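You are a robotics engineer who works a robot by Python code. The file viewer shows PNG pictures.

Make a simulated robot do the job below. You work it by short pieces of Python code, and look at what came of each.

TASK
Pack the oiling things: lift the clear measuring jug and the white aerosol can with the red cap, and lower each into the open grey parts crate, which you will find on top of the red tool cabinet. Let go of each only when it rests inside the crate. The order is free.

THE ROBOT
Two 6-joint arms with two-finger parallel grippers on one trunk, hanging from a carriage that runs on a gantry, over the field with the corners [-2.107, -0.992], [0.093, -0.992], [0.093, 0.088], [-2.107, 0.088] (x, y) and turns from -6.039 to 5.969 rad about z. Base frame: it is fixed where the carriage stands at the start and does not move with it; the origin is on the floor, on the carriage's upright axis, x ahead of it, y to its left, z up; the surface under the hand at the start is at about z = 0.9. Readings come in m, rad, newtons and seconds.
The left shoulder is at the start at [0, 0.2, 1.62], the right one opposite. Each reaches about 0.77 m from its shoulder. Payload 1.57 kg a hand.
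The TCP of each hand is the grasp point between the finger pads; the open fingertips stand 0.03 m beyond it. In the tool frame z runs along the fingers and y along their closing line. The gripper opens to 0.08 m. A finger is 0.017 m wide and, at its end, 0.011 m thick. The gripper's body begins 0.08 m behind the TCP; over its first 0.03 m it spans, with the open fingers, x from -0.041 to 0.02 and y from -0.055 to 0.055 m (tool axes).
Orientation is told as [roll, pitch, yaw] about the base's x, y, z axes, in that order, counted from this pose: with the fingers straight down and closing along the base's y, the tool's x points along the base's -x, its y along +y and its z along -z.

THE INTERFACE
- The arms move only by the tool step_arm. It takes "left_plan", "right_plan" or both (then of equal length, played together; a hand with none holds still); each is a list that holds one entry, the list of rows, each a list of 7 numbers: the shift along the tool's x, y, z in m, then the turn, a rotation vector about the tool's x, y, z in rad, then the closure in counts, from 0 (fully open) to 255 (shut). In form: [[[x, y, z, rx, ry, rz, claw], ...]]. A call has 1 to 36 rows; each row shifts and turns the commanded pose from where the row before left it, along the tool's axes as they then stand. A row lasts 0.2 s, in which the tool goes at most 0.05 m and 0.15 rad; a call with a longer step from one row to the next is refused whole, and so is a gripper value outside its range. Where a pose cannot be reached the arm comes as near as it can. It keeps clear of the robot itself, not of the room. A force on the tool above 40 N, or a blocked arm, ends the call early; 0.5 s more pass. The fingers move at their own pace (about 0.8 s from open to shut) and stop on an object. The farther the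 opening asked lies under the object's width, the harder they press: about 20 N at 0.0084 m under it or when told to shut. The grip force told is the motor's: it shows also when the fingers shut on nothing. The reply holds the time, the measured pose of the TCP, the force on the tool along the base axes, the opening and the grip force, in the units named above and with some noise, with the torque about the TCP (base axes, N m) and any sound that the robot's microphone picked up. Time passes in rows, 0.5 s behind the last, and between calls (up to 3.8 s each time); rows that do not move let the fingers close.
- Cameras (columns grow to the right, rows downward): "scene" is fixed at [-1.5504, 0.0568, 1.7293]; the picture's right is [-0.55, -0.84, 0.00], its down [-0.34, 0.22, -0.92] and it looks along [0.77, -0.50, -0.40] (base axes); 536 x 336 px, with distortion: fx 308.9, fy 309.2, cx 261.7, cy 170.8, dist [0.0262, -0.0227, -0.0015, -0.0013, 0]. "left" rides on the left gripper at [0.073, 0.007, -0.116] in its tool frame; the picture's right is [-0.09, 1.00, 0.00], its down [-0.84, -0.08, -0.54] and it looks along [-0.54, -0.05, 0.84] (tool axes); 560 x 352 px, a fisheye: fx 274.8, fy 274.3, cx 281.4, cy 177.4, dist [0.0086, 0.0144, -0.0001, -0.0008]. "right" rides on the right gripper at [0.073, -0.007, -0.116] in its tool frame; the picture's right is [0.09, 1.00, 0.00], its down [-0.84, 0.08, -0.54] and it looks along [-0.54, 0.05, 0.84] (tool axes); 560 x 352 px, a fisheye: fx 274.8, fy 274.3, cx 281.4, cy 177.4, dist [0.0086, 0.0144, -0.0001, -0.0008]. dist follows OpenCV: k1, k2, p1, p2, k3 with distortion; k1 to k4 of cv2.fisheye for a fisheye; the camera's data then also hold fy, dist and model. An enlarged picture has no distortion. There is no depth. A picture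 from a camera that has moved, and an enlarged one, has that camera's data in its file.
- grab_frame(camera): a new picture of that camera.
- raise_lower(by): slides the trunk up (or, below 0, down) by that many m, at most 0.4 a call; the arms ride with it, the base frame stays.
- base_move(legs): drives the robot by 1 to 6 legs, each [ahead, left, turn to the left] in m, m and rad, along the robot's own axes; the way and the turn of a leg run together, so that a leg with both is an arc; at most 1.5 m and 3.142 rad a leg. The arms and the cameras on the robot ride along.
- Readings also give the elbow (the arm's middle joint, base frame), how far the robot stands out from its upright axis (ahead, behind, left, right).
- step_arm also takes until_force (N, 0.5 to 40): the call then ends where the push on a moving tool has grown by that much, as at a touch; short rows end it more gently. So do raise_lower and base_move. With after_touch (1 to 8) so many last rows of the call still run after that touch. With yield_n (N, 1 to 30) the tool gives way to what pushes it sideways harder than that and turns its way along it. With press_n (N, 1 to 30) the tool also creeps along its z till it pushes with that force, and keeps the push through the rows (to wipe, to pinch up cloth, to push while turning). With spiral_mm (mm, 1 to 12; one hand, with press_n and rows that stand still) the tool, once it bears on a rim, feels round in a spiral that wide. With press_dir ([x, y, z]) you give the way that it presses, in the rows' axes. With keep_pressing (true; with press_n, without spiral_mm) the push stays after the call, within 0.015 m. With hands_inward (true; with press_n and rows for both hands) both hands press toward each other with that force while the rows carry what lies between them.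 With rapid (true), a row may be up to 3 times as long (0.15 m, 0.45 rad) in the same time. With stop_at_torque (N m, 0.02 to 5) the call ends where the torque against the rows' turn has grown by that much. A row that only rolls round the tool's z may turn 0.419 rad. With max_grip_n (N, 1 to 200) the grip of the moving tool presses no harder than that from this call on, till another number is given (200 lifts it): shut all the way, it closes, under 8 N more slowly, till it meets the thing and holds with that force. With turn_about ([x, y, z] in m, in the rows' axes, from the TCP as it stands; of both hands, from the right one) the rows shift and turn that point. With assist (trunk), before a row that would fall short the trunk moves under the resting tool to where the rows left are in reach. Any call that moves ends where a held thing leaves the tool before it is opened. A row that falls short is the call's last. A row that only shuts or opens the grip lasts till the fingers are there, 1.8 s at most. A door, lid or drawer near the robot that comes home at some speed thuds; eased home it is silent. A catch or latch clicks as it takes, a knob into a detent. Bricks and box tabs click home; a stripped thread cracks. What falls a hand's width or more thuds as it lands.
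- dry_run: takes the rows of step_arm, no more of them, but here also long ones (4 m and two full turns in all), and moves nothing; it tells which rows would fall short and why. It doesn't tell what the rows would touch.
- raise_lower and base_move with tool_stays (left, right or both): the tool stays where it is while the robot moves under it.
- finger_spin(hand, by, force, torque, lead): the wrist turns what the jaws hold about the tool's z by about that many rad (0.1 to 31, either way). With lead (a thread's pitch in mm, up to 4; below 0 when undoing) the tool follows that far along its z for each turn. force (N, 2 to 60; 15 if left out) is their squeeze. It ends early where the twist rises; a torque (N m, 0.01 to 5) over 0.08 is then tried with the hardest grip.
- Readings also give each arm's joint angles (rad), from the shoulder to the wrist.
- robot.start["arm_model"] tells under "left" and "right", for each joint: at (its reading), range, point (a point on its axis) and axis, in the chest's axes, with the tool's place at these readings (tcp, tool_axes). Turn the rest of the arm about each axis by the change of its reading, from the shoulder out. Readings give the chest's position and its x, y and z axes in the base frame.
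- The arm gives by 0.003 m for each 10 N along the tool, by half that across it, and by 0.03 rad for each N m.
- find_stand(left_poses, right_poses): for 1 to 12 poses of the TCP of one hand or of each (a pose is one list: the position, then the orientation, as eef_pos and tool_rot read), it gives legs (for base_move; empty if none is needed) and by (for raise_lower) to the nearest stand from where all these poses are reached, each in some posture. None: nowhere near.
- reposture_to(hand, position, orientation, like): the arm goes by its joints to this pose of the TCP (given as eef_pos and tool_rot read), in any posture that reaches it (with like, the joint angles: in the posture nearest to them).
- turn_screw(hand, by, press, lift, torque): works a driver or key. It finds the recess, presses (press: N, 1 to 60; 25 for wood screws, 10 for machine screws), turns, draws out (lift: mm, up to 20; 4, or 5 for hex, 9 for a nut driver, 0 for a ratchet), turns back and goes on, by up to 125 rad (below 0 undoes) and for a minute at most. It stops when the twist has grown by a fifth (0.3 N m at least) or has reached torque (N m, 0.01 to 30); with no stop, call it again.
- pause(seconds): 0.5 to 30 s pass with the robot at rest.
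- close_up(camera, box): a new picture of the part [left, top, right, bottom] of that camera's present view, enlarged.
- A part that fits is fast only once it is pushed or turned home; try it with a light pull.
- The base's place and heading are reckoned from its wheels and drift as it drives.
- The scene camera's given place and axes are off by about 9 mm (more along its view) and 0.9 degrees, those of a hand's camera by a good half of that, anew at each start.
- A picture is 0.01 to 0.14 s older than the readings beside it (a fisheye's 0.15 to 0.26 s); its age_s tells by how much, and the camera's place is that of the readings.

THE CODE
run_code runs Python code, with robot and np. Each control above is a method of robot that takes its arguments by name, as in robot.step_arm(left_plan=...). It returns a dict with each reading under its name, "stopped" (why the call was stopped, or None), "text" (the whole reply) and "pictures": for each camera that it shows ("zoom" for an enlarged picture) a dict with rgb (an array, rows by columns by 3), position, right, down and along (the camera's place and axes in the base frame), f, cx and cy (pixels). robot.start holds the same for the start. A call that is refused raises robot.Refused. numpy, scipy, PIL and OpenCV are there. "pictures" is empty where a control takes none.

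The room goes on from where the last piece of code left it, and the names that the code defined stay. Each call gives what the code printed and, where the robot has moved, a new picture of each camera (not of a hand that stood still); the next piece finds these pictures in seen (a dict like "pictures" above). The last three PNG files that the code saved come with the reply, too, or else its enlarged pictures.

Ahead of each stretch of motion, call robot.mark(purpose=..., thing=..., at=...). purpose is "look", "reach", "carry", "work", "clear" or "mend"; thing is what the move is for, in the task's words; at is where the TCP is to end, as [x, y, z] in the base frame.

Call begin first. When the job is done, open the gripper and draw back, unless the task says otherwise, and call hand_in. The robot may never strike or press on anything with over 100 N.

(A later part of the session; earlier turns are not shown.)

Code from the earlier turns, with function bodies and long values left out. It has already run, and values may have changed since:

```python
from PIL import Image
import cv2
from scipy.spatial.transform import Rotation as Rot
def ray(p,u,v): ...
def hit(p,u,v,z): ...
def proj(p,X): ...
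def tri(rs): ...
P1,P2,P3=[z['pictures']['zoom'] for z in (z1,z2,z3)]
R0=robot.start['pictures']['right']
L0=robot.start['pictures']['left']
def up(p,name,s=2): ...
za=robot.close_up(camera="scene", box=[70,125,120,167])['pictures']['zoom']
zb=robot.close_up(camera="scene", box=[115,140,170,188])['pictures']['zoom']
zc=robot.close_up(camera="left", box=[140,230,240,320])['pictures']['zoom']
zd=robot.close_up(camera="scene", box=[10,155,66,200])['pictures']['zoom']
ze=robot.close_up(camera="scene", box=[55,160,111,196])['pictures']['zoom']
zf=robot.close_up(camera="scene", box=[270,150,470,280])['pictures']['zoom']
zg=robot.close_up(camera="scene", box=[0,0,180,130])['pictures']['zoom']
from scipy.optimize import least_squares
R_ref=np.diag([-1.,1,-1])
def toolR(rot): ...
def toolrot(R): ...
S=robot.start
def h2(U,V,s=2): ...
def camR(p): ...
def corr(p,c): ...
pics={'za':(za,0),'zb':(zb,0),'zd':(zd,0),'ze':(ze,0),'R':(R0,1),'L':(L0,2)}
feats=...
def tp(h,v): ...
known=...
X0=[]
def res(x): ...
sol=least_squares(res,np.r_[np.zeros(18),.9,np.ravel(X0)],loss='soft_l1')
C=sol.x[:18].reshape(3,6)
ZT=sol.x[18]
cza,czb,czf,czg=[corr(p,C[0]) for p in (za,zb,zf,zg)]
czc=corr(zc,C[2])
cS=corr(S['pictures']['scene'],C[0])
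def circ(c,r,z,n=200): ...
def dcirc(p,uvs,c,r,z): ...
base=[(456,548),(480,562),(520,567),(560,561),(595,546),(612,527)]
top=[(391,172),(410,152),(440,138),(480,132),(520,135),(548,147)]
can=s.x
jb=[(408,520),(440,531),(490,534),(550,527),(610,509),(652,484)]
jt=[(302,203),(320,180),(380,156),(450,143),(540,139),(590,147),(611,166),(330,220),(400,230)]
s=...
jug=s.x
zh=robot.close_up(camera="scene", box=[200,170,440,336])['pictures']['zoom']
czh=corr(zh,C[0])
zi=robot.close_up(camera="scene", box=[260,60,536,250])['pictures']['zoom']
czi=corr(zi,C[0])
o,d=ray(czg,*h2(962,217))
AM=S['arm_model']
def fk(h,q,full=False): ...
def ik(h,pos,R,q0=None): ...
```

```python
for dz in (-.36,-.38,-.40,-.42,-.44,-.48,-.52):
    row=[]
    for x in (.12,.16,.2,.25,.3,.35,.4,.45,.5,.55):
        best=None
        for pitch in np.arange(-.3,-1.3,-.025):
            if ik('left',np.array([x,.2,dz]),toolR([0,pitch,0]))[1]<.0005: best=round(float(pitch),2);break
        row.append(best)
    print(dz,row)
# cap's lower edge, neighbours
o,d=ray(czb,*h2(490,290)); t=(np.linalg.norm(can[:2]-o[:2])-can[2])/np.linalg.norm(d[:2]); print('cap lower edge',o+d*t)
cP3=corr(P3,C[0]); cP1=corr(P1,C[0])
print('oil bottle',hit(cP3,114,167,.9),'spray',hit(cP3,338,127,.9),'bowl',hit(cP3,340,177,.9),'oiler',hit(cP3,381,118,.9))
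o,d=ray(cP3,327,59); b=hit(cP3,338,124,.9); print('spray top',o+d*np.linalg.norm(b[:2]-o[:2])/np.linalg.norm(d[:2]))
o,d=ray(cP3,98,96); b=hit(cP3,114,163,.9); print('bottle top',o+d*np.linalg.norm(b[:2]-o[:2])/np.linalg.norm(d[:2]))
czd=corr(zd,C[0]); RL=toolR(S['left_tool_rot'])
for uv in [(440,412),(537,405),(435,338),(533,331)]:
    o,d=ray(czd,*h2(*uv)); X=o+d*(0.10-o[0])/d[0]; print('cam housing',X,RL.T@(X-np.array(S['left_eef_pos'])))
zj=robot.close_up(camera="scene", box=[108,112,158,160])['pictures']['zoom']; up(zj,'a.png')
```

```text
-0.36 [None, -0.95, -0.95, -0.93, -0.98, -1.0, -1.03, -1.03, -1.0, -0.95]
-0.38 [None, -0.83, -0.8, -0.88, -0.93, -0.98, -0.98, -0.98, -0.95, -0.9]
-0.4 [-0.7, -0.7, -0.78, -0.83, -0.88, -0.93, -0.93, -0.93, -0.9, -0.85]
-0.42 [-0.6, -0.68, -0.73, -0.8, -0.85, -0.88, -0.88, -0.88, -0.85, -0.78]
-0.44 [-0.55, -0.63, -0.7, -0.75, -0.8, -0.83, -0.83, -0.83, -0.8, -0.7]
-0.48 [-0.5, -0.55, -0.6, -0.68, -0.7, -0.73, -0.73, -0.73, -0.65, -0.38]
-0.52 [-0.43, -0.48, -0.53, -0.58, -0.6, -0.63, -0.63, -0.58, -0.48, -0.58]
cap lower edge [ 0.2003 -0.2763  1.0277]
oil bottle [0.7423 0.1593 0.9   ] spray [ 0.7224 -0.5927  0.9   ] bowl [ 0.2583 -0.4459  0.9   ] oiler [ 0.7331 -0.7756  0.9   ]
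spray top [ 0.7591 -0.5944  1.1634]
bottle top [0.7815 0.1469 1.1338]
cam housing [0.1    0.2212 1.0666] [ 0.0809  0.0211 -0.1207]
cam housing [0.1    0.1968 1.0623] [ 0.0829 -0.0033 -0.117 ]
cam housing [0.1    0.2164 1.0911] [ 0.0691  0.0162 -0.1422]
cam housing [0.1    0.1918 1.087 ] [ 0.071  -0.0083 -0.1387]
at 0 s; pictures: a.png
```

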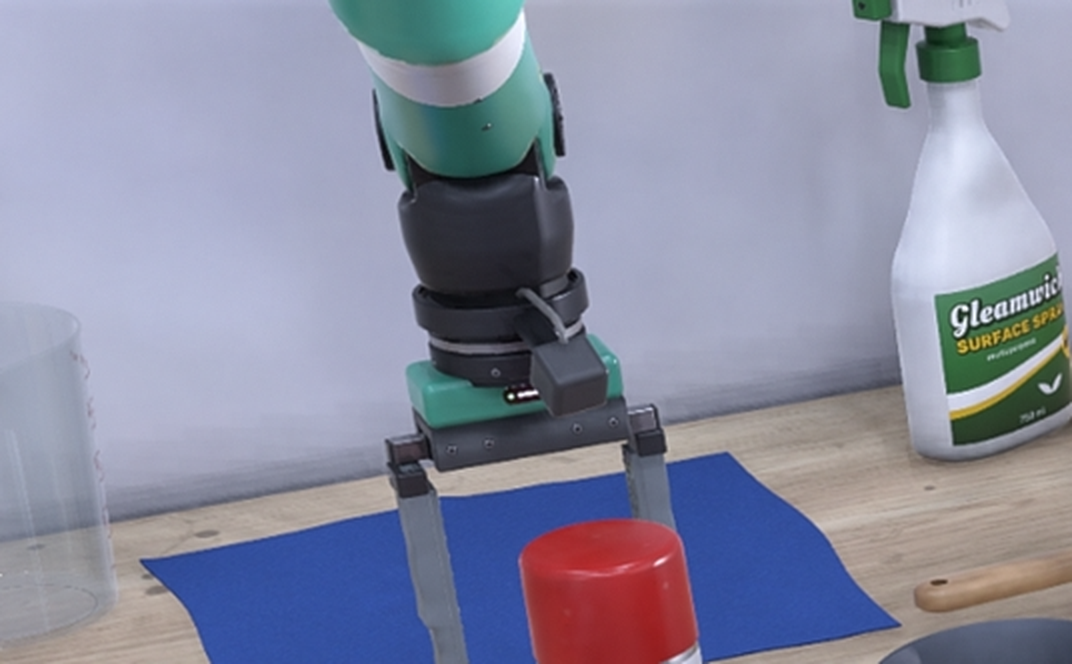

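```python
from scipy.interpolate import CubicSpline, PchipInterpolator
def box(x,y,z,n=5):
    g=np.stack(np.meshgrid(np.linspace(*x,n),np.linspace(*y,n),np.linspace(*z,n)),-1).reshape(-1,3); return g
def handpts(w=0.08):
    f=np.r_[box((-.0085,.0085),(w/2,w/2+.012),(-.08,.03),7),box((-.0085,.0085),(-w/2-.012,-w/2),(-.08,.03),7)]
    body=np.r_[box((-.041,.02),(-.06,.06),(-.11,-.08),7),box((-.04,.04),(-.05,.05),(-.2,-.11),7)]
    cam=box((.06,.096),(-.021,.021),(-.145,-.109))
    return dict(f=f,body=body,cam=cam)
def dcyl(P,c,r,z0,z1):
    a=np.hypot(P[:,0]-c[0],P[:,1]-c[1])-r; b=np.maximum(P[:,2]-z1,z0-P[:,2])
    return np.min(np.where((a>0)|(b>0),np.hypot(np.maximum(a,0),np.maximum(b,0)),np.maximum(a,b)))
def path(wps,n,ease=True):
    """wps: rows of x,y,z,roll,pitch,yaw,claw -> n poses, smooth, eased"""
    W=np.array(wps,float)
    d=np.sqrt(np.sum(np.diff(W[:,:3],axis=0)**2,1)+np.sum((0.25*np.diff(W[:,3:6],axis=0))**2,1))
    s=np.r_[0,np.cumsum(d)]/d.sum(); f=PchipInterpolator(s,W)
    t=np.arange(1,n+1)/n
    if ease: t=0.45*t+0.55*(t*t*(3-2*t))
    return f(t)
def rows(p0,rot0,poses):
    p=np.array(p0,float);R=toolR(rot0);out=[]
    for w in poses:
        R2=toolR(w[3:6]); out.append([*(R.T@(w[:3]-p)),*Rot.from_matrix(R.T@R2).as_rotvec(),float(np.clip(round(w[6]),0,255))]); p=w[:3];R=R2
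    o=np.array(out); assert np.linalg.norm(o[:,:3],axis=1).max()<.05 and np.linalg.norm(o[:,3:6],axis=1).max()<.15,(np.linalg.norm(o[:,:3],axis=1).max(),np.linalg.norm(o[:,3:6],axis=1).max())
    return [o.tolist()]
def cur(st,h,claw): return [*st[h+'_eef_pos'],*st[h+'_tool_rot'],claw]
def chk(h,poses,chest,head,q0=None,extra=None):
    Rz=Rot.from_euler('z',head).as_matrix(); q=q0
    for w in poses:
        q,e=ik(h,Rz.T@(w[:3]-np.array(chest)),Rz.T@toolR(w[3:6]),q)
        print(np.round(w[:6],3),'err %.4f'%e,np.round(q[[0,1,3,4,5,6]],2),extra(w) if extra else '')
    return q
def canclear(w):
    return {k:round(float(dcyl(w[:3]+P@toolR(w[3:6]).T,can[:2],can[2],.9,can[3])),3) for k,P in handpts().items()}
st=S
yawc=-0.345
W=[cur(st,'right',0),[.352,-.288,1.04,0,-.36,-.1,0],[.315,-.292,1.095,0,-.66,-.24,0],[.265,-.289,1.122,0,-.78,-.32,0],[.228,-.282,1.118,0,-.8,yawc,0]]
pr=path(W,10)
chk('right',pr,st['chest position'],0,None,canclear)
r1=rows(st['right_eef_pos'],st['right_tool_rot'],pr)
print(robot.dry_run(right_plan=r1)['text'])
```

```text
[ 0.36  -0.285  1.006  0.    -0.072 -0.017] err 0.0100 [ 0.24  0.53  0.48  0.02 -0.96 -0.24] {'f': 0.088, 'body': 0.061, 'cam': 0.034}
[ 0.358 -0.286  1.016  0.    -0.172 -0.042] err 0.0197 [ 0.26  0.32  0.84  0.05 -0.96 -0.24] {'f': 0.08, 'body': 0.056, 'cam': 0.033}
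[ 0.355 -0.287  1.03   0.    -0.287 -0.075] err 0.0172 [ 0.28  0.14  1.16  0.07 -0.96 -0.23] {'f': 0.071, 'body': 0.054, 'cam': 0.034}
[ 0.349 -0.289  1.047  0.    -0.407 -0.118] err 0.0096 [ 0.29  0.02  1.38  0.08 -0.96 -0.2 ] {'f': 0.064, 'body': 0.052, 'cam': 0.035}
[ 0.338 -0.291  1.069  0.    -0.528 -0.171] err 0.0009 [ 0.31 -0.09  1.58  0.08 -0.96 -0.17] {'f': 0.056, 'body': 0.056, 'cam': 0.041}
[ 0.321 -0.292  1.09   0.    -0.634 -0.225] err 0.0000 [ 0.32 -0.21  1.73  0.07 -0.89 -0.12] {'f': 0.05, 'body': 0.068, 'cam': 0.051}
[ 0.299 -0.291  1.108  0.    -0.717 -0.274] err 0.0000 [ 0.32 -0.33  1.86  0.04 -0.81 -0.07] {'f': 0.046, 'body': 0.082, 'cam': 0.07}
[ 0.271 -0.29   1.121  0.    -0.773 -0.313] err 0.0000 [ 0.33 -0.45  1.95  0.02 -0.73 -0.03] {'f': 0.037, 'body': 0.091, 'cam': 0.093}
[ 0.247 -0.286  1.121  0.    -0.794 -0.335] err 0.0000 [ 0.34 -0.54  1.98  0.01 -0.65 -0.02] {'f': 0.026, 'body': 0.092, 'cam': 0.108}
[ 0.228 -0.282  1.118  0.    -0.8   -0.345] err 0.0000 [ 0.35 -0.6   1.98  0.01 -0.59 -0.02] {'f': 0.019, 'body': 0.096, 'cam': 0.12}
right hand would fall short: row 1, 2, 3, 4, 5, 6, 7, 8, 9, 10 (row 1: joint 5 at its end (1 is at the shoulder); short by 0.007 m and 0.07 rad; another posture of the arm reaches the last pose; with assist the robot looks for a place from which the rows are in reach)
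at 0 s; pictures: scene
```

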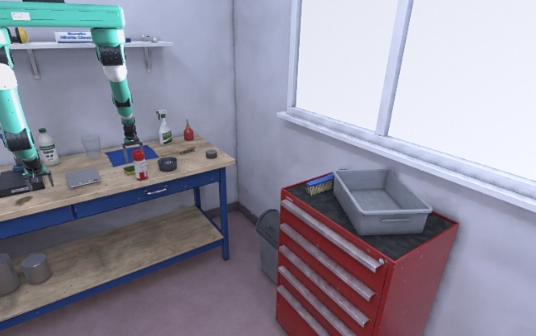

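```python
def jpath(h,Q,n,chest,head,claws,ease=True):
    Q=np.array(Q,float); P=[fk(h,q) for q in Q]
    d=np.array([np.hypot(np.linalg.norm(P[i+1][0]-P[i][0]),.25*Rot.from_matrix(P[i+1][1]@P[i][1].T).magnitude()) for i in range(len(P)-1)])
    s=np.r_[0,np.cumsum(d)]/d.sum(); f=PchipInterpolator(s,np.c_[Q,claws]); t=np.arange(1,n+1)/n
    if ease: t=0.45*t+0.55*(t*t*(3-2*t))
    Rz=Rot.from_euler('z',head).as_matrix(); out=[]
    for v in f(t):
        p,R=fk(h,v[:7]); out.append([*(Rz@p+np.array(chest)),*toolrot(Rz@R),v[7]])
    return np.array(out)
ch=np.array(st['chest position'])
qe,_=ik('right',np.array([.228,-.282,1.118])-ch,toolR([0,-.8,yawc]))
qm,_=ik('right',np.array([.335,-.292,1.085])-ch,toolR([0,-.68,-.22]))
print(qm,qe)
pr=jpath('right',[st['right_joint angles'],qm,qe],11,ch,0,[0,0,0])
chk('right',pr,ch,0,None,canclear)
r1=rows(st['right_eef_pos'],st['right_tool_rot'],pr)
print(robot.dry_run(right_plan=r1)['text'])
```

```text
[ 0.3044 -0.1884  0.      1.6618  0.0744 -0.7965 -0.1178] [ 0.3542 -0.5996  0.      1.9849  0.0121 -0.5853 -0.0166]
[ 0.373 -0.286  1.001 -0.006 -0.083 -0.021] err 0.0000 [ 0.24  0.52  0.52  0.01 -0.95 -0.22] {'f': 0.099, 'body': 0.068, 'cam': 0.028}
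[ 0.386 -0.289  1.007 -0.012 -0.196 -0.048] err 0.0000 [ 0.24  0.42  0.72  0.03 -0.94 -0.21] {'f': 0.103, 'body': 0.069, 'cam': 0.022}
[ 0.393 -0.293  1.02  -0.017 -0.324 -0.079] err 0.0000 [ 0.26  0.3   0.95  0.05 -0.92 -0.2 ] {'f': 0.101, 'body': 0.067, 'cam': 0.019}
[ 0.39  -0.295  1.039 -0.019 -0.452 -0.113] err 0.0000 [ 0.27  0.16  1.18  0.06 -0.9  -0.18] {'f': 0.094, 'body': 0.063, 'cam': 0.021}
[ 0.376 -0.296  1.06  -0.017 -0.565 -0.151] err 0.0000 [ 0.28  0.03  1.4   0.07 -0.86 -0.16] {'f': 0.083, 'body': 0.061, 'cam': 0.027}
[ 0.352 -0.294  1.078 -0.008 -0.649 -0.194] err 0.0000 [ 0.3  -0.11  1.58  0.07 -0.82 -0.13] {'f': 0.067, 'body': 0.061, 'cam': 0.033}
[ 0.322 -0.29   1.089  0.005 -0.699 -0.239] err 0.0000 [ 0.31 -0.24  1.72  0.07 -0.78 -0.11] {'f': 0.048, 'body': 0.064, 'cam': 0.044}
[ 0.293 -0.288  1.101  0.01  -0.742 -0.278] err 0.0000 [ 0.32 -0.36  1.83  0.06 -0.72 -0.08] {'f': 0.035, 'body': 0.072, 'cam': 0.067}
[ 0.267 -0.286  1.111  0.008 -0.776 -0.309] err 0.0000 [ 0.34 -0.46  1.91  0.04 -0.67 -0.05] {'f': 0.027, 'body': 0.08, 'cam': 0.089}
[ 0.245 -0.284  1.116  0.004 -0.794 -0.331] err 0.0000 [ 0.35 -0.54  1.96  0.03 -0.62 -0.03] {'f': 0.02, 'body': 0.088, 'cam': 0.107}
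[ 0.228 -0.282  1.118 -0.    -0.8   -0.345] err 0.0000 [ 0.35 -0.6   1.98  0.01 -0.59 -0.02] {'f': 0.019, 'body': 0.096, 'cam': 0.12}
every row is in reach
at 0 s; pictures: scene
```

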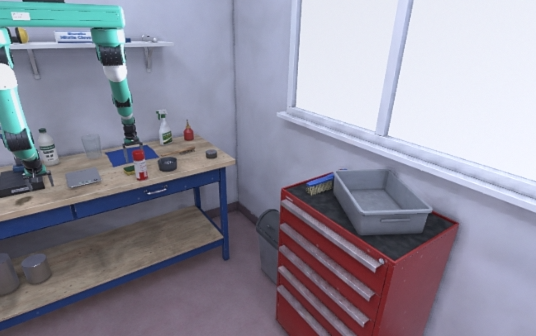

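```python
robot.mark(purpose="reach",thing="white aerosol can with the red cap",at=[0.232,-0.283,1.008])
st=robot.step_arm(right_plan=r1); print(st['text'])
```

```text
clock: 2.9
left_eef_pos: [0.2288, 0.2001, 0.9994]
left_tool_rot: [0.001, -0.5, -0.002]
left_wrist_force: [0.4, 0.8, 0.0]
left_moment: [-0.02, -0.06, 0.01]
left_grip_width: 0.08
left_grip_force: 0.0
left_joint angles: [0.0, -0.37, 0.0, 1.508, 0.0, -0.639, 0.0]
left_elbow: [-0.0779, 0.204, 1.3262]
right_eef_pos: [0.2277, -0.2812, 1.1188]
right_tool_rot: [0.002, -0.798, -0.346]
right_wrist_force: [-0.4, -0.3, 0.2]
right_moment: [0.03, -0.03, -0.01]
right_grip_width: 0.0799
right_grip_force: 0.0
right_joint angles: [0.342, -0.604, 0.0, 1.991, -0.003, -0.588, 0.007]
right_elbow: [-0.136, -0.1516, 1.353]
right joints allow a turn about the tool's z of: [2.967, -2.967]
trunk travel left (down, up): [-0.62, 0.016]
robot x, y, heading: [0.0028, 0.0028, 0.002]
stands out: [0.29, 0.203, 0.263, 0.338]
chest position: [-0.0004, 0.0004, 1.6199]
chest axes: [[1.0, 0.0, 0.0], [0.0, 1.0, 0.0], [0.0, 0.0, 1.0]]
at 3 s; pictures: scene, right
```

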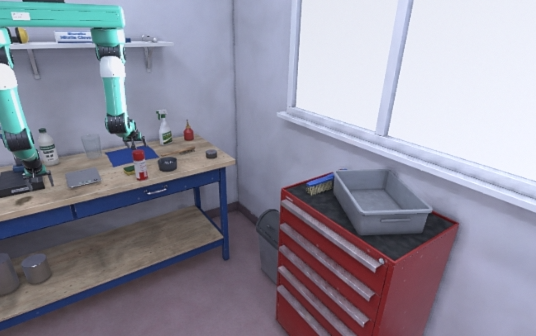

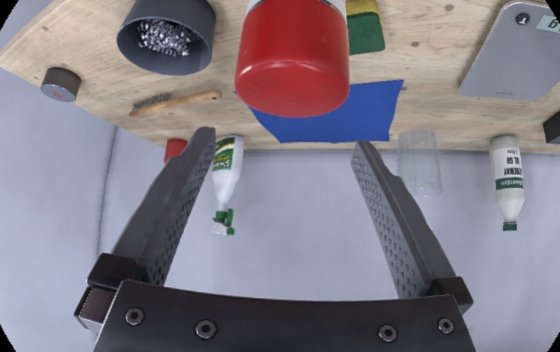

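```python
R1=robot.grab_frame(camera='right')['pictures']['right']; cR1=corr(R1,C[1])
def overlay(p,curves,name,s=2):
    im=cv2.resize(np.ascontiguousarray(p['rgb']),None,fx=s,fy=s,interpolation=cv2.INTER_CUBIC)
    for X in curves:
        for u,v in proj(p,X):
            if np.isfinite(u) and abs(u)<5000 and abs(v)<5000: cv2.circle(im,(int(round((u+.5)*s-.5)),int(round((v+.5)*s-.5))),1,(255,255,0),-1)
    Image.fromarray(im).save(name)
def tph(st,h,v): return np.array(st[h+'_eef_pos'])+np.atleast_2d(v)@toolR(st[h+'_tool_rot']).T
overlay(cR1,[circ(can,can[2],1.028,60),circ(can,can[2]-.002,can[3],60),circ(jug,jug[2],.9,30),circ(jug,jug[4],jug[3],30),tph(st,'right',[(.006,.04,.03),(.006,-.04,.03)]),sol.x[19:].reshape(-1,3)],'a.png')
zk=robot.close_up(camera="right", box=[380,120,465,205])['pictures']['zoom']; czk=corr(zk,C[1])
overlay(czk,[circ(jug,jug[2],.9,30),circ(jug,jug[4],jug[3],30)],'b.png')
m=(R1['rgb'][...,0].astype(int)-R1['rgb'][...,1]>45)
for v in (30,45,60,75):
    us=np.where(m[v,220:370])[0]+220; print(v,us.min(),us.max())
# tangent planes -> axis of can
rs=[]
for v in (35,45,55,65):
    us=np.where(m[v,220:370])[0]+220
    for u in (us.min()-.5,us.max()+.5):
        o,d=ray(cR1,u,v); rs.append(np.arctan2(d[1],d[0]))
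rs=np.array(rs).reshape(-1,2); az=rs.mean(); half=np.abs(rs[:,1]-rs[:,0]).mean()/2
print(rs,az,half,'dist for r=.0325',.0325/np.sin(half), o[:2]+.0325/np.sin(half)*np.array([np.cos(az),np.sin(az)]))
```

```text
30 242 346
45 239 347
60 237 347
75 235 348
[[-0.5244 -0.04  ]
 [-0.5247 -0.0382]
 [-0.521  -0.0405]
 [-0.5219 -0.0426]] -0.28165917647325467 0.24133224663366742 dist for r=.0325 0.13598526818927426 [ 0.2342 -0.2846]
at 3 s; pictures: a.png, b.png
```

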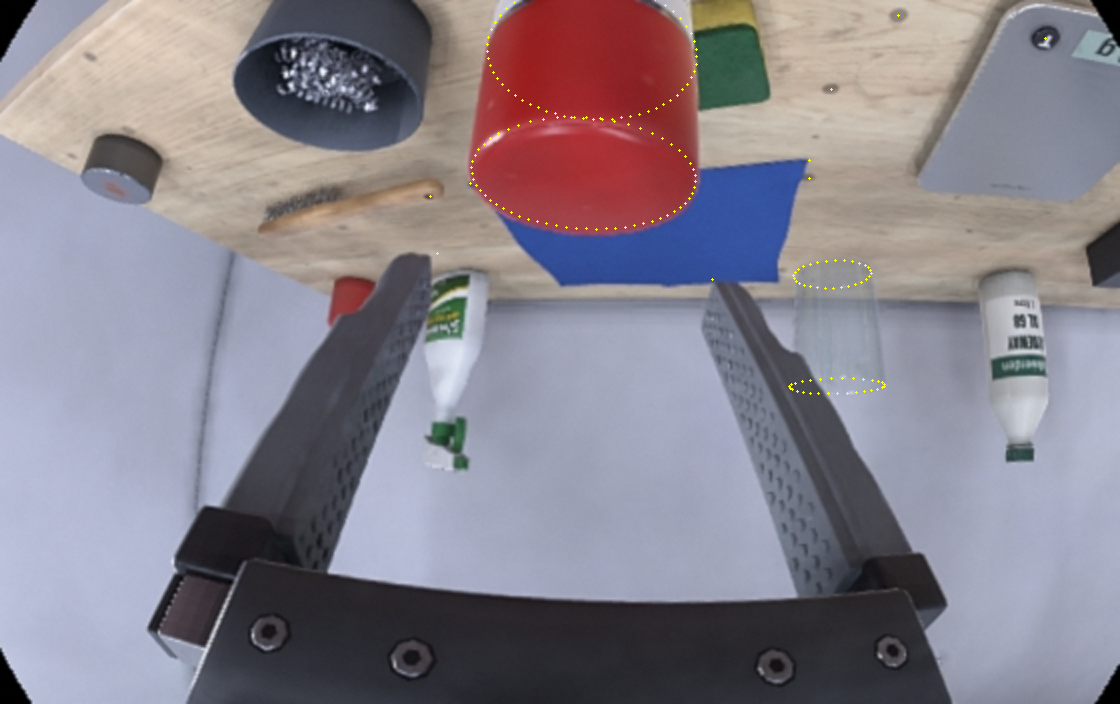

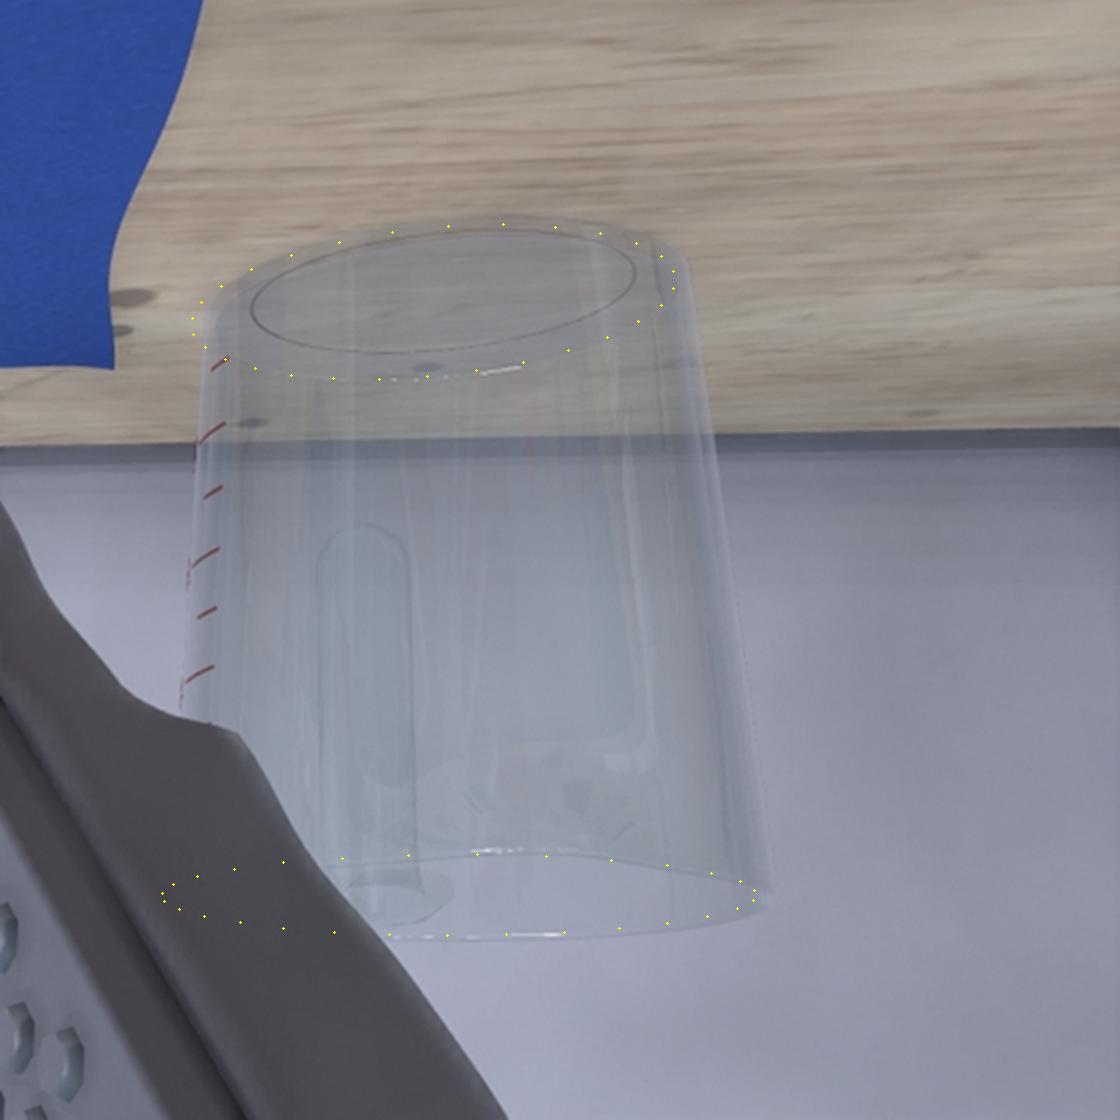

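```python
g=[0.2335,-0.2842,1.008,0,-.8,yawc,0]
pr=path([cur(st,'right',0),g],6)
pr=np.r_[pr,[g],[g[:6]+[255]]]
r2=rows(st['right_eef_pos'],st['right_tool_rot'],pr)
print(robot.dry_run(right_plan=r2)['text'], canclear(np.array(g)))
st=robot.step_arm(right_plan=r2); print(st['text'])
```

```text
every row is in reach {'f': 0.007, 'body': 0.01, 'cam': 0.086}
clock: 5.6
left_eef_pos: [0.2289, 0.2002, 0.9995]
left_tool_rot: [0.001, -0.5, -0.002]
left_wrist_force: [0.3, -0.3, 0.5]
left_mean force: [0.13, 0.08, -0.02]
left_moment: [0.0, 0.02, 0.0]
left_grip_width: 0.08
left_grip_force: 0.2
left_joint angles: [0.0, -0.37, 0.0, 1.508, 0.0, -0.639, 0.0]
left_elbow: [-0.0779, 0.204, 1.3262]
right_eef_pos: [0.2327, -0.2858, 1.0083]
right_tool_rot: [-0.002, -0.803, -0.342]
right_wrist_force: [-0.8, -0.6, -1.3]
right_mean force: [0.44, 0.24, 0.06]
right_moment: [0.02, 0.01, 0.01]
right_grip_width: 0.0657
right_grip_force: 20.1
right_joint angles: [0.36, -0.396, 0.0, 1.354, 0.066, -0.155, -0.077]
right_elbow: [-0.0809, -0.1706, 1.3277]
right joints allow a turn about the tool's z of: [3.142, -3.142]
trunk travel left (down, up): [-0.62, 0.016]
robot x, y, heading: [0.0028, 0.0028, 0.002]
stands out: [0.29, 0.153, 0.263, 0.335]
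chest position: [-0.0004, 0.0005, 1.6199]
chest axes: [[1.0, 0.0, 0.0001], [0.0, 1.0, 0.0001], [-0.0001, -0.0001, 1.0]]
at 6 s; pictures: scene, right
```

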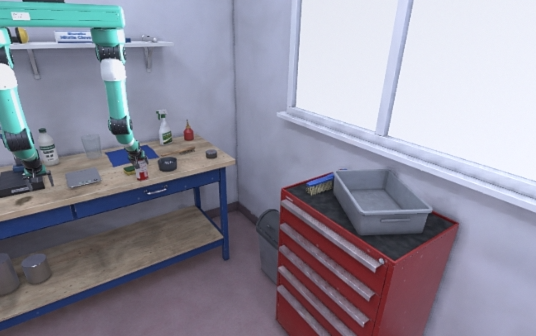

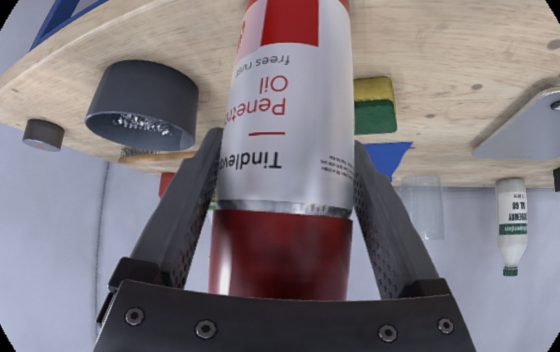

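```python
n=13
prr=path([cur(st,'right',255),[.232,-.281,1.065,0,-.8,-.33,255],[.224,-.21,1.16,0,-.8,-.04,255],[.21,-.118,1.2,0,-.8,.372,255]],n)
prl=path([cur(st,'left',0),[.31,.14,1.09,0,-.7,-.08,60],[.45,0.01,1.165,0,-.83,-.15,120]],n)
ch=np.array(st['chest position'])
chk('right',prr,ch,0,st['right_joint angles']); ql=chk('left',prl,ch,0,st['left_joint angles'])
rr=rows(st['right_eef_pos'],st['right_tool_rot'],prr); rl=rows(st['left_eef_pos'],st['left_tool_rot'],prl)
print(robot.dry_run(right_plan=rr,left_plan=rl)['text'])
print('during drive')
for t in np.linspace(0,1,6):
    ql=chk('left',[prl[-1]],[.085*t,-.135*t,1.62],-1.1*t,ql)
print('at jug')
for z,w in ((1.54,[.72,-.044,1.085,-.06,-.8,0]),(1.54,[.773,-.044,1.023,-.06,-.8,0])):
    ql=chk('left',[np.array(w)],[.085,-.135,z],-1.1,ql)
```

```text
[ 0.233 -0.285  1.024 -0.001 -0.802 -0.341] err 0.0000 [ 0.38 -0.43  1.46  0.11 -0.23 -0.13] 
[ 0.232 -0.284  1.045 -0.    -0.801 -0.337] err 0.0000 [ 0.37 -0.48  1.59  0.08 -0.31 -0.1 ] 
[ 0.232 -0.28   1.068  0.    -0.8   -0.328] err 0.0000 [ 0.35 -0.52  1.73  0.05 -0.4  -0.06] 
[ 0.231 -0.272  1.092  0.    -0.8   -0.297] err 0.0000 [ 0.32 -0.57  1.85  0.04 -0.49 -0.05] 
[ 0.229 -0.256  1.116  0.    -0.8   -0.235] err 0.0000 [ 0.27 -0.62  1.98  0.04 -0.57 -0.06] 
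[ 0.227 -0.236  1.138  0.    -0.8   -0.151] err 0.0000 [ 0.19 -0.66  2.09  0.05 -0.64 -0.06] 
[ 0.225 -0.215  1.156  0.    -0.8   -0.063] err 0.0000 [ 0.1  -0.69  2.18  0.04 -0.69 -0.05] 
[ 0.222 -0.196  1.169  0.    -0.8    0.019] err 0.0000 [ 0.01 -0.71  2.24  0.03 -0.73 -0.04] 
[ 0.219 -0.177  1.18   0.    -0.8    0.102] err 0.0000 [-0.09 -0.72  2.29  0.01 -0.77 -0.02] 
[ 0.217 -0.159  1.189  0.    -0.8    0.184] err 0.0000 [-0.18 -0.73  2.33  0.01 -0.8  -0.01] 
[ 0.214 -0.142  1.195  0.    -0.8    0.26 ] err 0.0000 [-0.25 -0.73  2.36  0.01 -0.83 -0.01] 
[ 0.212 -0.128  1.199  0.    -0.8    0.324] err 0.0000 [-0.31 -0.72  2.37  0.01 -0.85 -0.01] 
[ 0.21  -0.118  1.2    0.    -0.8    0.372] err 0.0000 [-0.36 -0.71  2.37  0.01 -0.86 -0.02] 
[ 0.237  0.195  1.011  0.001 -0.526 -0.012] err 0.0000 [-0.03 -0.38  1.56 -0.02 -0.65  0.03] 
[ 0.248  0.187  1.026  0.001 -0.56  -0.024] err 0.0000 [-0.08 -0.38  1.61 -0.05 -0.67  0.08] 
[ 0.262  0.177  1.043  0.    -0.601 -0.039] err 0.0000 [-0.13 -0.38  1.67 -0.08 -0.69  0.14] 
[ 0.279  0.165  1.062  0.    -0.642 -0.055] err 0.0000 [-0.19 -0.36  1.72 -0.12 -0.72  0.2 ] 
[ 0.298  0.15   1.08   0.    -0.68  -0.071] err 0.0000 [-0.25 -0.33  1.75 -0.16 -0.76  0.26] 
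[ 0.319  0.133  1.096  0.    -0.712 -0.086] err 0.0000 [-0.31 -0.28  1.77 -0.2  -0.8   0.31] 
[ 0.34   0.115  1.112  0.    -0.741 -0.1  ] err 0.0000 [-0.36 -0.22  1.76 -0.23 -0.84  0.35] 
[ 0.362  0.095  1.126  0.    -0.768 -0.113] err 0.0000 [-0.4  -0.15  1.74 -0.26 -0.87  0.38] 
[ 0.384  0.075  1.138  0.    -0.79  -0.124] err 0.0000 [-0.44 -0.07  1.7  -0.29 -0.89  0.41] 
[ 0.405  0.055  1.148  0.    -0.808 -0.133] err 0.0000 [-0.47  0.01  1.65 -0.31 -0.9   0.43] 
[ 0.423  0.037  1.156  0.    -0.819 -0.141] err 0.0000 [-0.49  0.08  1.58 -0.33 -0.9   0.45] 
[ 0.439  0.021  1.162  0.    -0.826 -0.146] err 0.0000 [-0.51  0.15  1.51 -0.34 -0.9   0.47] 
[ 0.45   0.01   1.165  0.    -0.83  -0.15 ] err 0.0000 [-0.52  0.2   1.46 -0.35 -0.89  0.49] 
every row is in reach
during drive
[ 0.45   0.01   1.165  0.    -0.83  -0.15 ] err 0.0000 [-0.52  0.2   1.46 -0.35 -0.89  0.48] 
[ 0.45   0.01   1.165  0.    -0.83  -0.15 ] err 0.0000 [-0.31 -0.03  1.75 -0.35 -0.95  0.47] 
[ 0.45   0.01   1.165  0.    -0.83  -0.15 ] err 0.0000 [-0.06 -0.27  1.97 -0.32 -0.93  0.44] 
[ 0.45   0.01   1.165  0.    -0.83  -0.15 ] err 0.0000 [ 0.3  -0.5   2.12 -0.21 -0.81  0.28] 
[ 0.45   0.01   1.165  0.    -0.83  -0.15 ] err 0.0000 [ 1.12 -0.69  2.2   0.42 -0.76 -0.58] 
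[ 0.45   0.01   1.165  0.    -0.83  -0.15 ] err 0.0314 [ 1.87 -0.73  2.22  0.65 -0.96 -1.11] 
at jug
[ 0.72  -0.044  1.085 -0.06  -0.8    0.   ] err 0.0000 [ 1.15  0.08  1.63  0.12 -0.92 -0.1 ] 
[ 0.773 -0.044  1.023 -0.06  -0.8    0.   ] err 0.0000 [ 1.14  0.32  1.03  0.17 -0.56 -0.17]
at 6 s; pictures: scene
```

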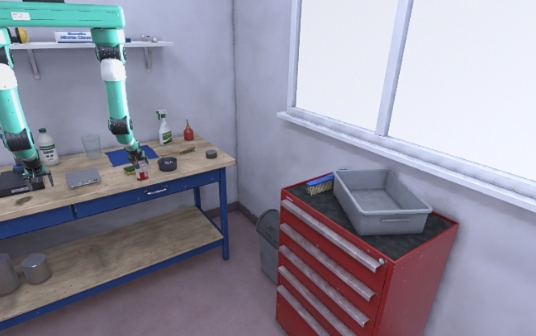

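```python
prl=path([cur(st,'left',0),[.33,.135,1.085,0,-.7,-.06,60],[.52,-0.015,1.155,0,-.83,-.1,120]],n)
ql=chk('left',prl,ch,0,st['left_joint angles'])
rl=rows(st['left_eef_pos'],st['left_tool_rot'],prl)
print(robot.dry_run(right_plan=rr,left_plan=rl)['text'])
def leg(b0,b1):
    th=b1[2]-b0[2]; d=Rot.from_euler('z',-b0[2]-th/2).apply([b1[0]-b0[0],b1[1]-b0[1],0])[:2]
    k=1 if abs(th)<1e-6 else (th/2)/np.sin(th/2); return [float(d[0]*k),float(d[1]*k),float(th)]
def arc(b0,l,t):
    th=l[2]*t; k=1 if abs(th)<1e-6 else np.sin(th/2)/(th/2)
    d=Rot.from_euler('z',b0[2]+th/2).apply([l[0]*t*k,l[1]*t*k,0]); return np.array([b0[0]+d[0],b0[1]+d[1],b0[2]+th])
l1=leg([0,0,0],[.085,-.115,-1.1]); print(l1)
for t in np.linspace(0,1,8):
    b=arc([0,0,0],l1,t); ql=chk('left',[prl[-1]],[b[0],b[1],1.62],b[2],ql)
```

```text
[ 0.24   0.194  1.011  0.001 -0.528 -0.01 ] err 0.0000 [-0.04 -0.37  1.55 -0.03 -0.66  0.05] 
[ 0.255  0.184  1.027  0.001 -0.566 -0.021] err 0.0000 [-0.1  -0.36  1.6  -0.07 -0.68  0.12] 
[ 0.275  0.172  1.045  0.    -0.609 -0.033] err 0.0000 [-0.16 -0.34  1.65 -0.11 -0.7   0.19] 
[ 0.297  0.157  1.063  0.    -0.653 -0.046] err 0.0000 [-0.22 -0.3   1.68 -0.16 -0.73  0.26] 
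[ 0.323  0.14   1.081  0.    -0.691 -0.057] err 0.0000 [-0.28 -0.25  1.69 -0.2  -0.77  0.32] 
[ 0.35   0.121  1.096  0.    -0.722 -0.067] err 0.0000 [-0.33 -0.17  1.66 -0.24 -0.81  0.37] 
[ 0.379  0.1    1.11   0.    -0.751 -0.075] err 0.0000 [-0.37 -0.08  1.62 -0.28 -0.83  0.41] 
[ 0.407  0.078  1.123  0.    -0.777 -0.083] err 0.0000 [-0.41  0.02  1.55 -0.31 -0.84  0.45] 
[ 0.436  0.055  1.134  0.    -0.798 -0.09 ] err 0.0000 [-0.44  0.12  1.46 -0.34 -0.84  0.48] 
[ 0.462  0.034  1.143  0.    -0.814 -0.094] err 0.0000 [-0.47  0.23  1.34 -0.37 -0.82  0.52] 
[ 0.486  0.014  1.149  0.    -0.824 -0.098] err 0.0000 [-0.49  0.33  1.2  -0.4  -0.79  0.56] 
[ 0.505 -0.003  1.153  0.    -0.828 -0.099] err 0.0000 [-0.5   0.43  1.05 -0.44 -0.74  0.61] 
[ 0.52  -0.015  1.155  0.    -0.83  -0.1  ] err 0.0000 [-0.51  0.52  0.91 -0.47 -0.7   0.66] 
every row is in reach
[0.13950118656107288, -0.05641337005321623, -1.1]
[ 0.52  -0.015  1.155  0.    -0.83  -0.1  ] err 0.0000 [-0.51  0.51  0.92 -0.47 -0.7   0.66] 
[ 0.52  -0.015  1.155  0.    -0.83  -0.1  ] err 0.0000 [-0.39  0.3   1.27 -0.44 -0.84  0.62] 
[ 0.52  -0.015  1.155  0.    -0.83  -0.1  ] err 0.0000 [-0.26  0.12  1.53 -0.44 -0.92  0.61] 
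[ 0.52  -0.015  1.155  0.    -0.83  -0.1  ] err 0.0000 [-0.11 -0.06  1.73 -0.43 -0.95  0.6 ] 
[ 0.52  -0.015  1.155  0.    -0.83  -0.1  ] err 0.0000 [ 0.08 -0.22  1.89 -0.41 -0.93  0.57] 
[ 0.52  -0.015  1.155  0.    -0.83  -0.1  ] err 0.0000 [ 0.34 -0.39  2.01 -0.34 -0.86  0.46] 
[ 0.52  -0.015  1.155  0.    -0.83  -0.1  ] err 0.0000 [ 0.75 -0.52  2.09 -0.1  -0.74  0.14] 
[ 0.52  -0.015  1.155  0.    -0.83  -0.1  ] err 0.0000 [ 1.38 -0.58  2.12  0.4  -0.78 -0.55]
at 6 s; pictures: scene
```

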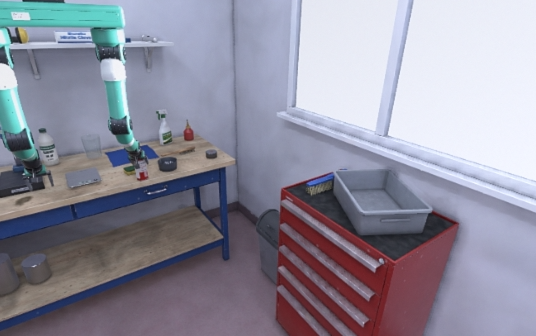

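```python
prl=path([cur(st,'left',0),[.33,.135,1.085,0,-.72,-.06,60],[.52,-0.015,1.152,0,-.87,-.1,120]],n)
rl=rows(st['left_eef_pos'],st['left_tool_rot'],prl)
d=robot.dry_run(right_plan=rr,left_plan=rl)['text']; print(d)
assert 'every row' in d
robot.mark(purpose="carry",thing="white aerosol can with the red cap",at=[0.21,-0.118,1.2])
st=robot.step_arm(right_plan=rr,left_plan=rl); print(st['text'])
```

```text
every row is in reach
clock: 8.9
left_eef_pos: [0.5194, -0.0159, 1.1535]
left_tool_rot: [0.002, -0.867, -0.1]
left_wrist_force: [0.3, 0.0, -0.4]
left_moment: [0.02, 0.02, 0.05]
left_grip_width: 0.0433
left_grip_force: 0.1
left_joint angles: [-0.517, 0.501, 0.0, 0.899, -0.541, -0.648, 0.726]
left_elbow: [0.1528, 0.1148, 1.3679]
right_eef_pos: [0.2103, -0.1178, 1.1998]
right_tool_rot: [0.004, -0.796, 0.366]
right_wrist_force: [1.4, 0.2, -2.5]
right_moment: [0.02, -0.01, -0.03]
right_grip_width: 0.0657
right_grip_force: 19.8
right_joint angles: [-0.363, -0.709, 0.0, 2.372, 0.009, -0.866, -0.009]
right_elbow: [-0.161, -0.2589, 1.3709]
left joints allow a turn about the tool's z of: [3.665, -2.269]
right joints allow a turn about the tool's z of: [2.967, -2.967]
trunk travel left (down, up): [-0.62, 0.016]
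robot x, y, heading: [0.0028, 0.0028, 0.002]
stands out: [0.551, 0.229, 0.286, 0.32]
chest position: [-0.0004, 0.0004, 1.6199]
chest axes: [[1.0, 0.0, -0.0001], [0.0, 1.0, 0.0], [0.0001, 0.0, 1.0]]
at 9 s; pictures: scene, right, left
```

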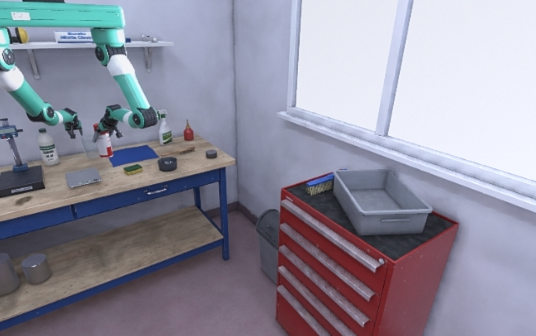

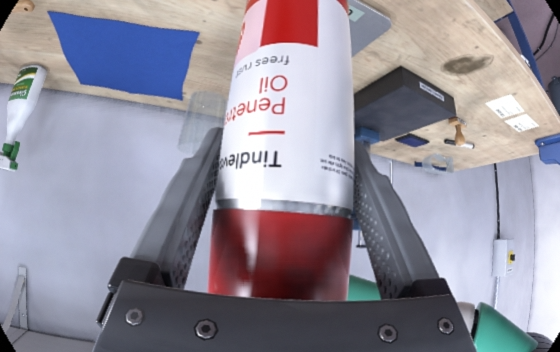

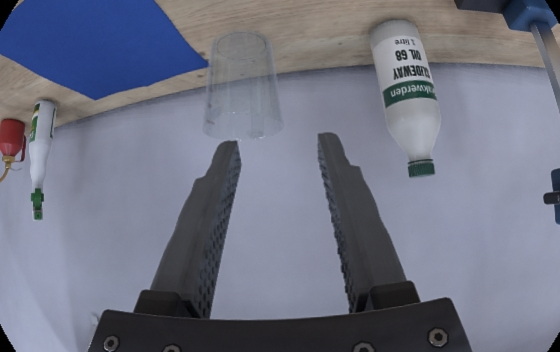

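```python
L1=robot.grab_frame(camera='left')['pictures']['left']
zl=robot.close_up(camera="left", box=[180,20,310,150])['pictures']['zoom']
zm=robot.close_up(camera="right", box=[400,120,480,190])['pictures']['zoom']; up(zm,'b.png',1)
overlay(corr(zl,C[2]),[circ(jug,jug[2],.9,30),circ(jug,jug[4],jug[3],30)],'a.png')
robot.mark(purpose="reach",thing="clear measuring jug",at=[0.773,-0.043,1.023])
st=robot.base_move(legs=[l1],tool_stays="left"); print(st['text'])
```

```text
clock: 18.2
left_eef_pos: [0.5187, -0.0145, 1.1528]
left_tool_rot: [-0.002, -0.87, -0.098]
left_wrist_force: [-0.8, 0.7, -0.2]
left_moment: [-0.01, 0.01, 0.0]
left_grip_width: 0.0433
left_grip_force: 0.1
left_joint angles: [1.41, -0.593, 0.0, 2.08, 0.483, -0.721, -0.649]
left_elbow: [0.1291, -0.0693, 1.3502]
right_eef_pos: [0.0764, -0.357, 1.1988]
right_tool_rot: [0.005, -0.798, -0.732]
right_wrist_force: [-0.9, 0.4, -2.6]
right_moment: [-0.01, -0.03, 0.0]
right_grip_width: 0.0657
right_grip_force: 20.2
right_joint angles: [-0.367, -0.707, 0.0, 2.372, 0.003, -0.867, -0.002]
right_elbow: [-0.2197, -0.0915, 1.3693]
trunk travel left (down, up): [-0.62, 0.016]
robot x, y, heading: [0.0794, -0.1123, -1.097]
stands out: [0.29, 0.229, 0.474, 0.32]
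chest position: [0.0852, -0.1143, 1.6208]
chest axes: [[0.4553, -0.8903, -0.0001], [0.8903, 0.4553, 0.0001], [-0.0001, -0.0001, 1.0]]
at 18 s; pictures: scene, right, b.png, a.png
```

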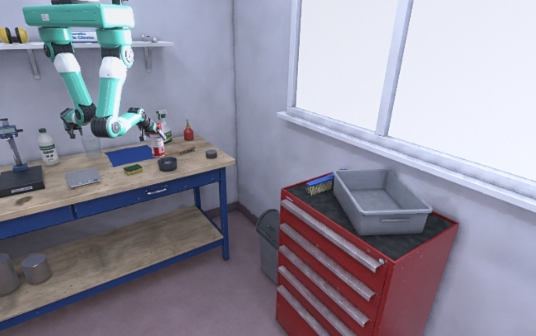

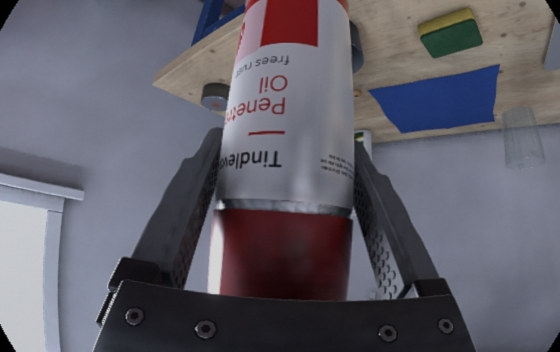

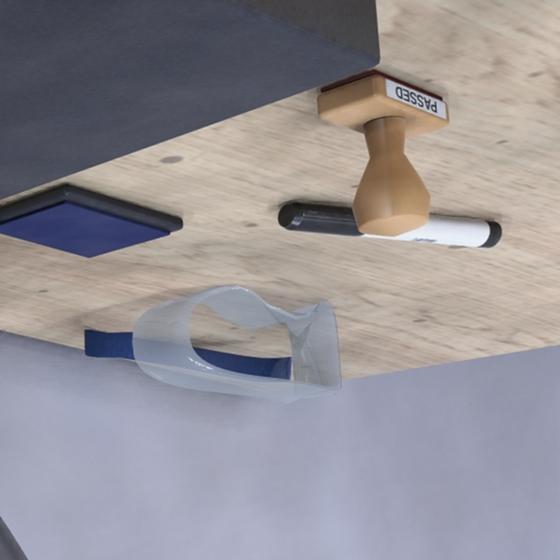

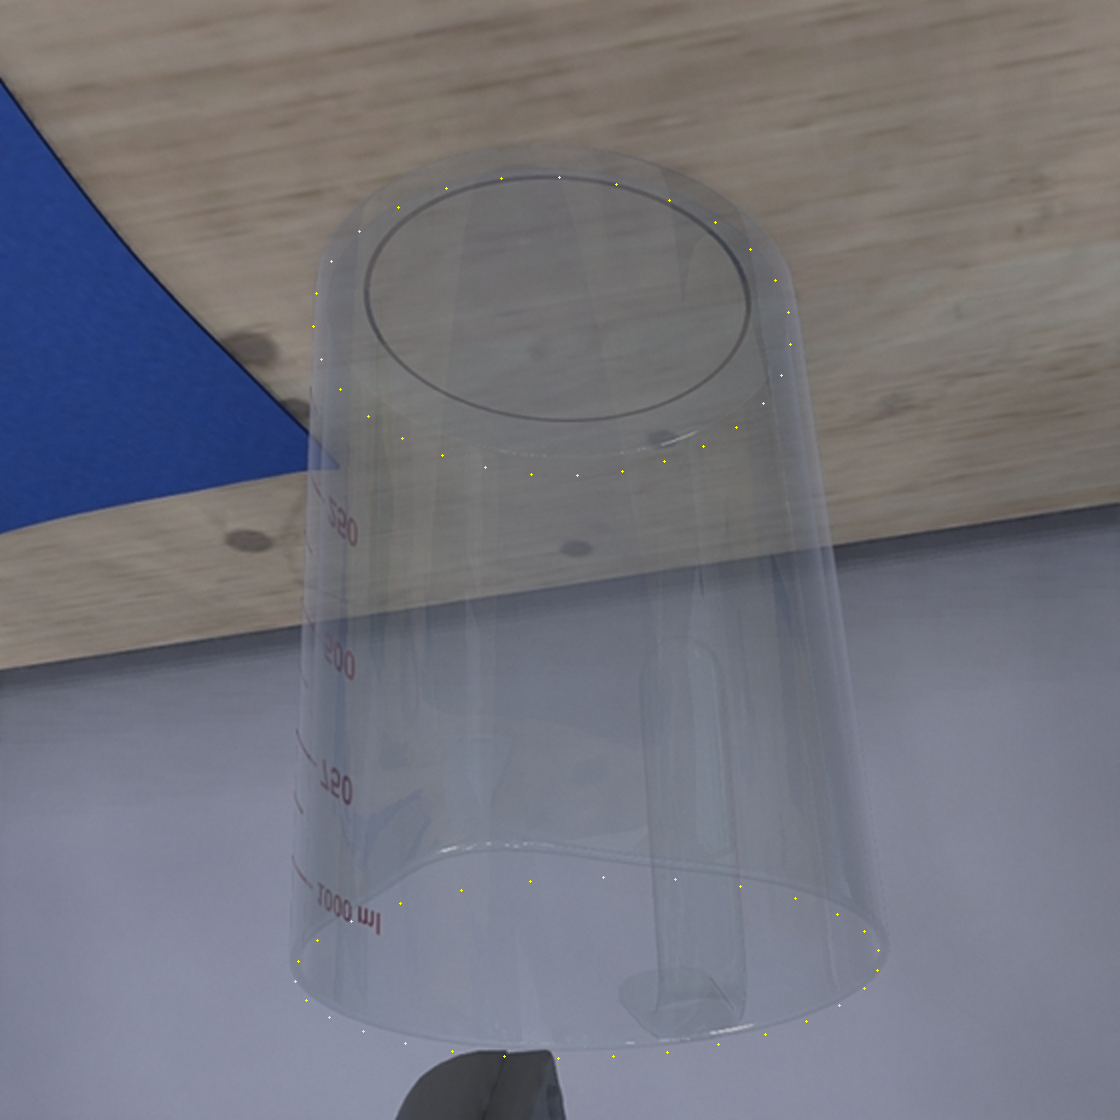

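```python
czl=corr(zl,C[2])
ringL=[(366,292),(400,215),(470,185),(540,176),(620,186),(700,222),(749,305),(720,370),(650,411),(575,421),(480,404),(400,356)]
ringK=[(252,308),(300,265),(400,238),(500,230),(600,243),(635,272),(590,315),(500,343),(400,353),(300,342)]
ringA=[(429,510),(470,480),(550,464),(610,467),(630,483),(590,512)]
topL=[(291,962),(330,1005),(400,1032),(620,1048),(750,1027),(850,990),(888,945),(850,900),(780,874)]
topK=[(775,897),(740,918),(650,932),(540,938),(420,938),(720,875)]
def fj(x):
    return np.r_[dcirc(czl,ringL,x[:2],x[2],.9005),dcirc(czk,ringK,x[:2],x[2],.9005),dcirc(cza,ringA,x[:2],x[2],.9005),
                 dcirc(czl,topL,x[:2],x[4],x[3]),dcirc(czk,topK,x[:2],x[4],x[3]),dcirc(cza,jt,x[:2],x[4],x[3])]
s=least_squares(fj,[.768,-.1,.04,1.043,.059],diff_step=1e-3); print(s.x,np.round(s.fun,1)); jug2=s.x
for p,r in ((czl,ringL),(czk,ringK),(cza,ringA)):
    P=np.array([hit(p,*h2(*uv),.9005)[:2] for uv in r]); f=least_squares(lambda x:np.linalg.norm(P-x[:2],axis=1)-x[2],[.77,-.1,.04]); print(f.x)
st=robot.raise_lower(by=-0.075); print(st['text'])
zn=robot.close_up(camera="left", box=[170,50,330,210])['pictures']['zoom']
overlay(corr(zn,C[2]),[circ(jug2,jug2[2],.9005,30),circ(jug2,jug2[4],jug2[3],30)],'a.png')
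```

```text
[ 0.7622 -0.0986  0.0398  1.0442  0.059 ] [2.9 2.4 1.2 1.2 1.5 2.6 3.  1.7 0.8 1.1 3.8 5.3 4.8 1.5 0.4 1.6 3.4 6.1
 1.5 0.3 0.9 1.2 2.  0.  0.2 1.1 2.2 0.2 1.6 3.  1.4 0.3 1.6 1.3 1.8 2.5
 3.1 3.7 1.1 1.9 1.8 1.8 3.6 2.  1.3 2.5 2.5 2.7 3.  2.9 3.6 1. ]
[ 0.7615 -0.0969  0.0397]
[ 0.7634 -0.1007  0.0396]
[ 0.7629 -0.1003  0.0395]
clock: 19.6
left_eef_pos: [0.519, -0.0138, 1.0788]
left_tool_rot: [-0.002, -0.87, -0.098]
left_wrist_force: [-0.5, -0.3, 0.6]
left_moment: [0.02, 0.01, -0.04]
left_grip_width: 0.0433
left_grip_force: 0.0
left_joint angles: [1.412, -0.593, 0.0, 2.082, 0.483, -0.723, -0.649]
left_elbow: [0.128, -0.0715, 1.2771]
right_eef_pos: [0.0765, -0.3571, 1.1254]
right_tool_rot: [0.005, -0.798, -0.732]
right_wrist_force: [0.2, -0.5, -3.0]
right_moment: [0.0, -0.01, -0.01]
right_grip_width: 0.0657
right_grip_force: 19.5
right_joint angles: [-0.367, -0.709, 0.0, 2.375, 0.003, -0.869, -0.002]
right_elbow: [-0.219, -0.0912, 1.2932]
trunk travel left (down, up): [-0.545, 0.091]
robot x, y, heading: [0.0794, -0.1123, -1.097]
stands out: [0.29, 0.229, 0.474, 0.321]
chest position: [0.0855, -0.116, 1.5459]
chest axes: [[0.4553, -0.8903, -0.0001], [0.8903, 0.4553, 0.0], [0.0, -0.0001, 1.0]]
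at 20 s; pictures: scene, right, left, a.png
```

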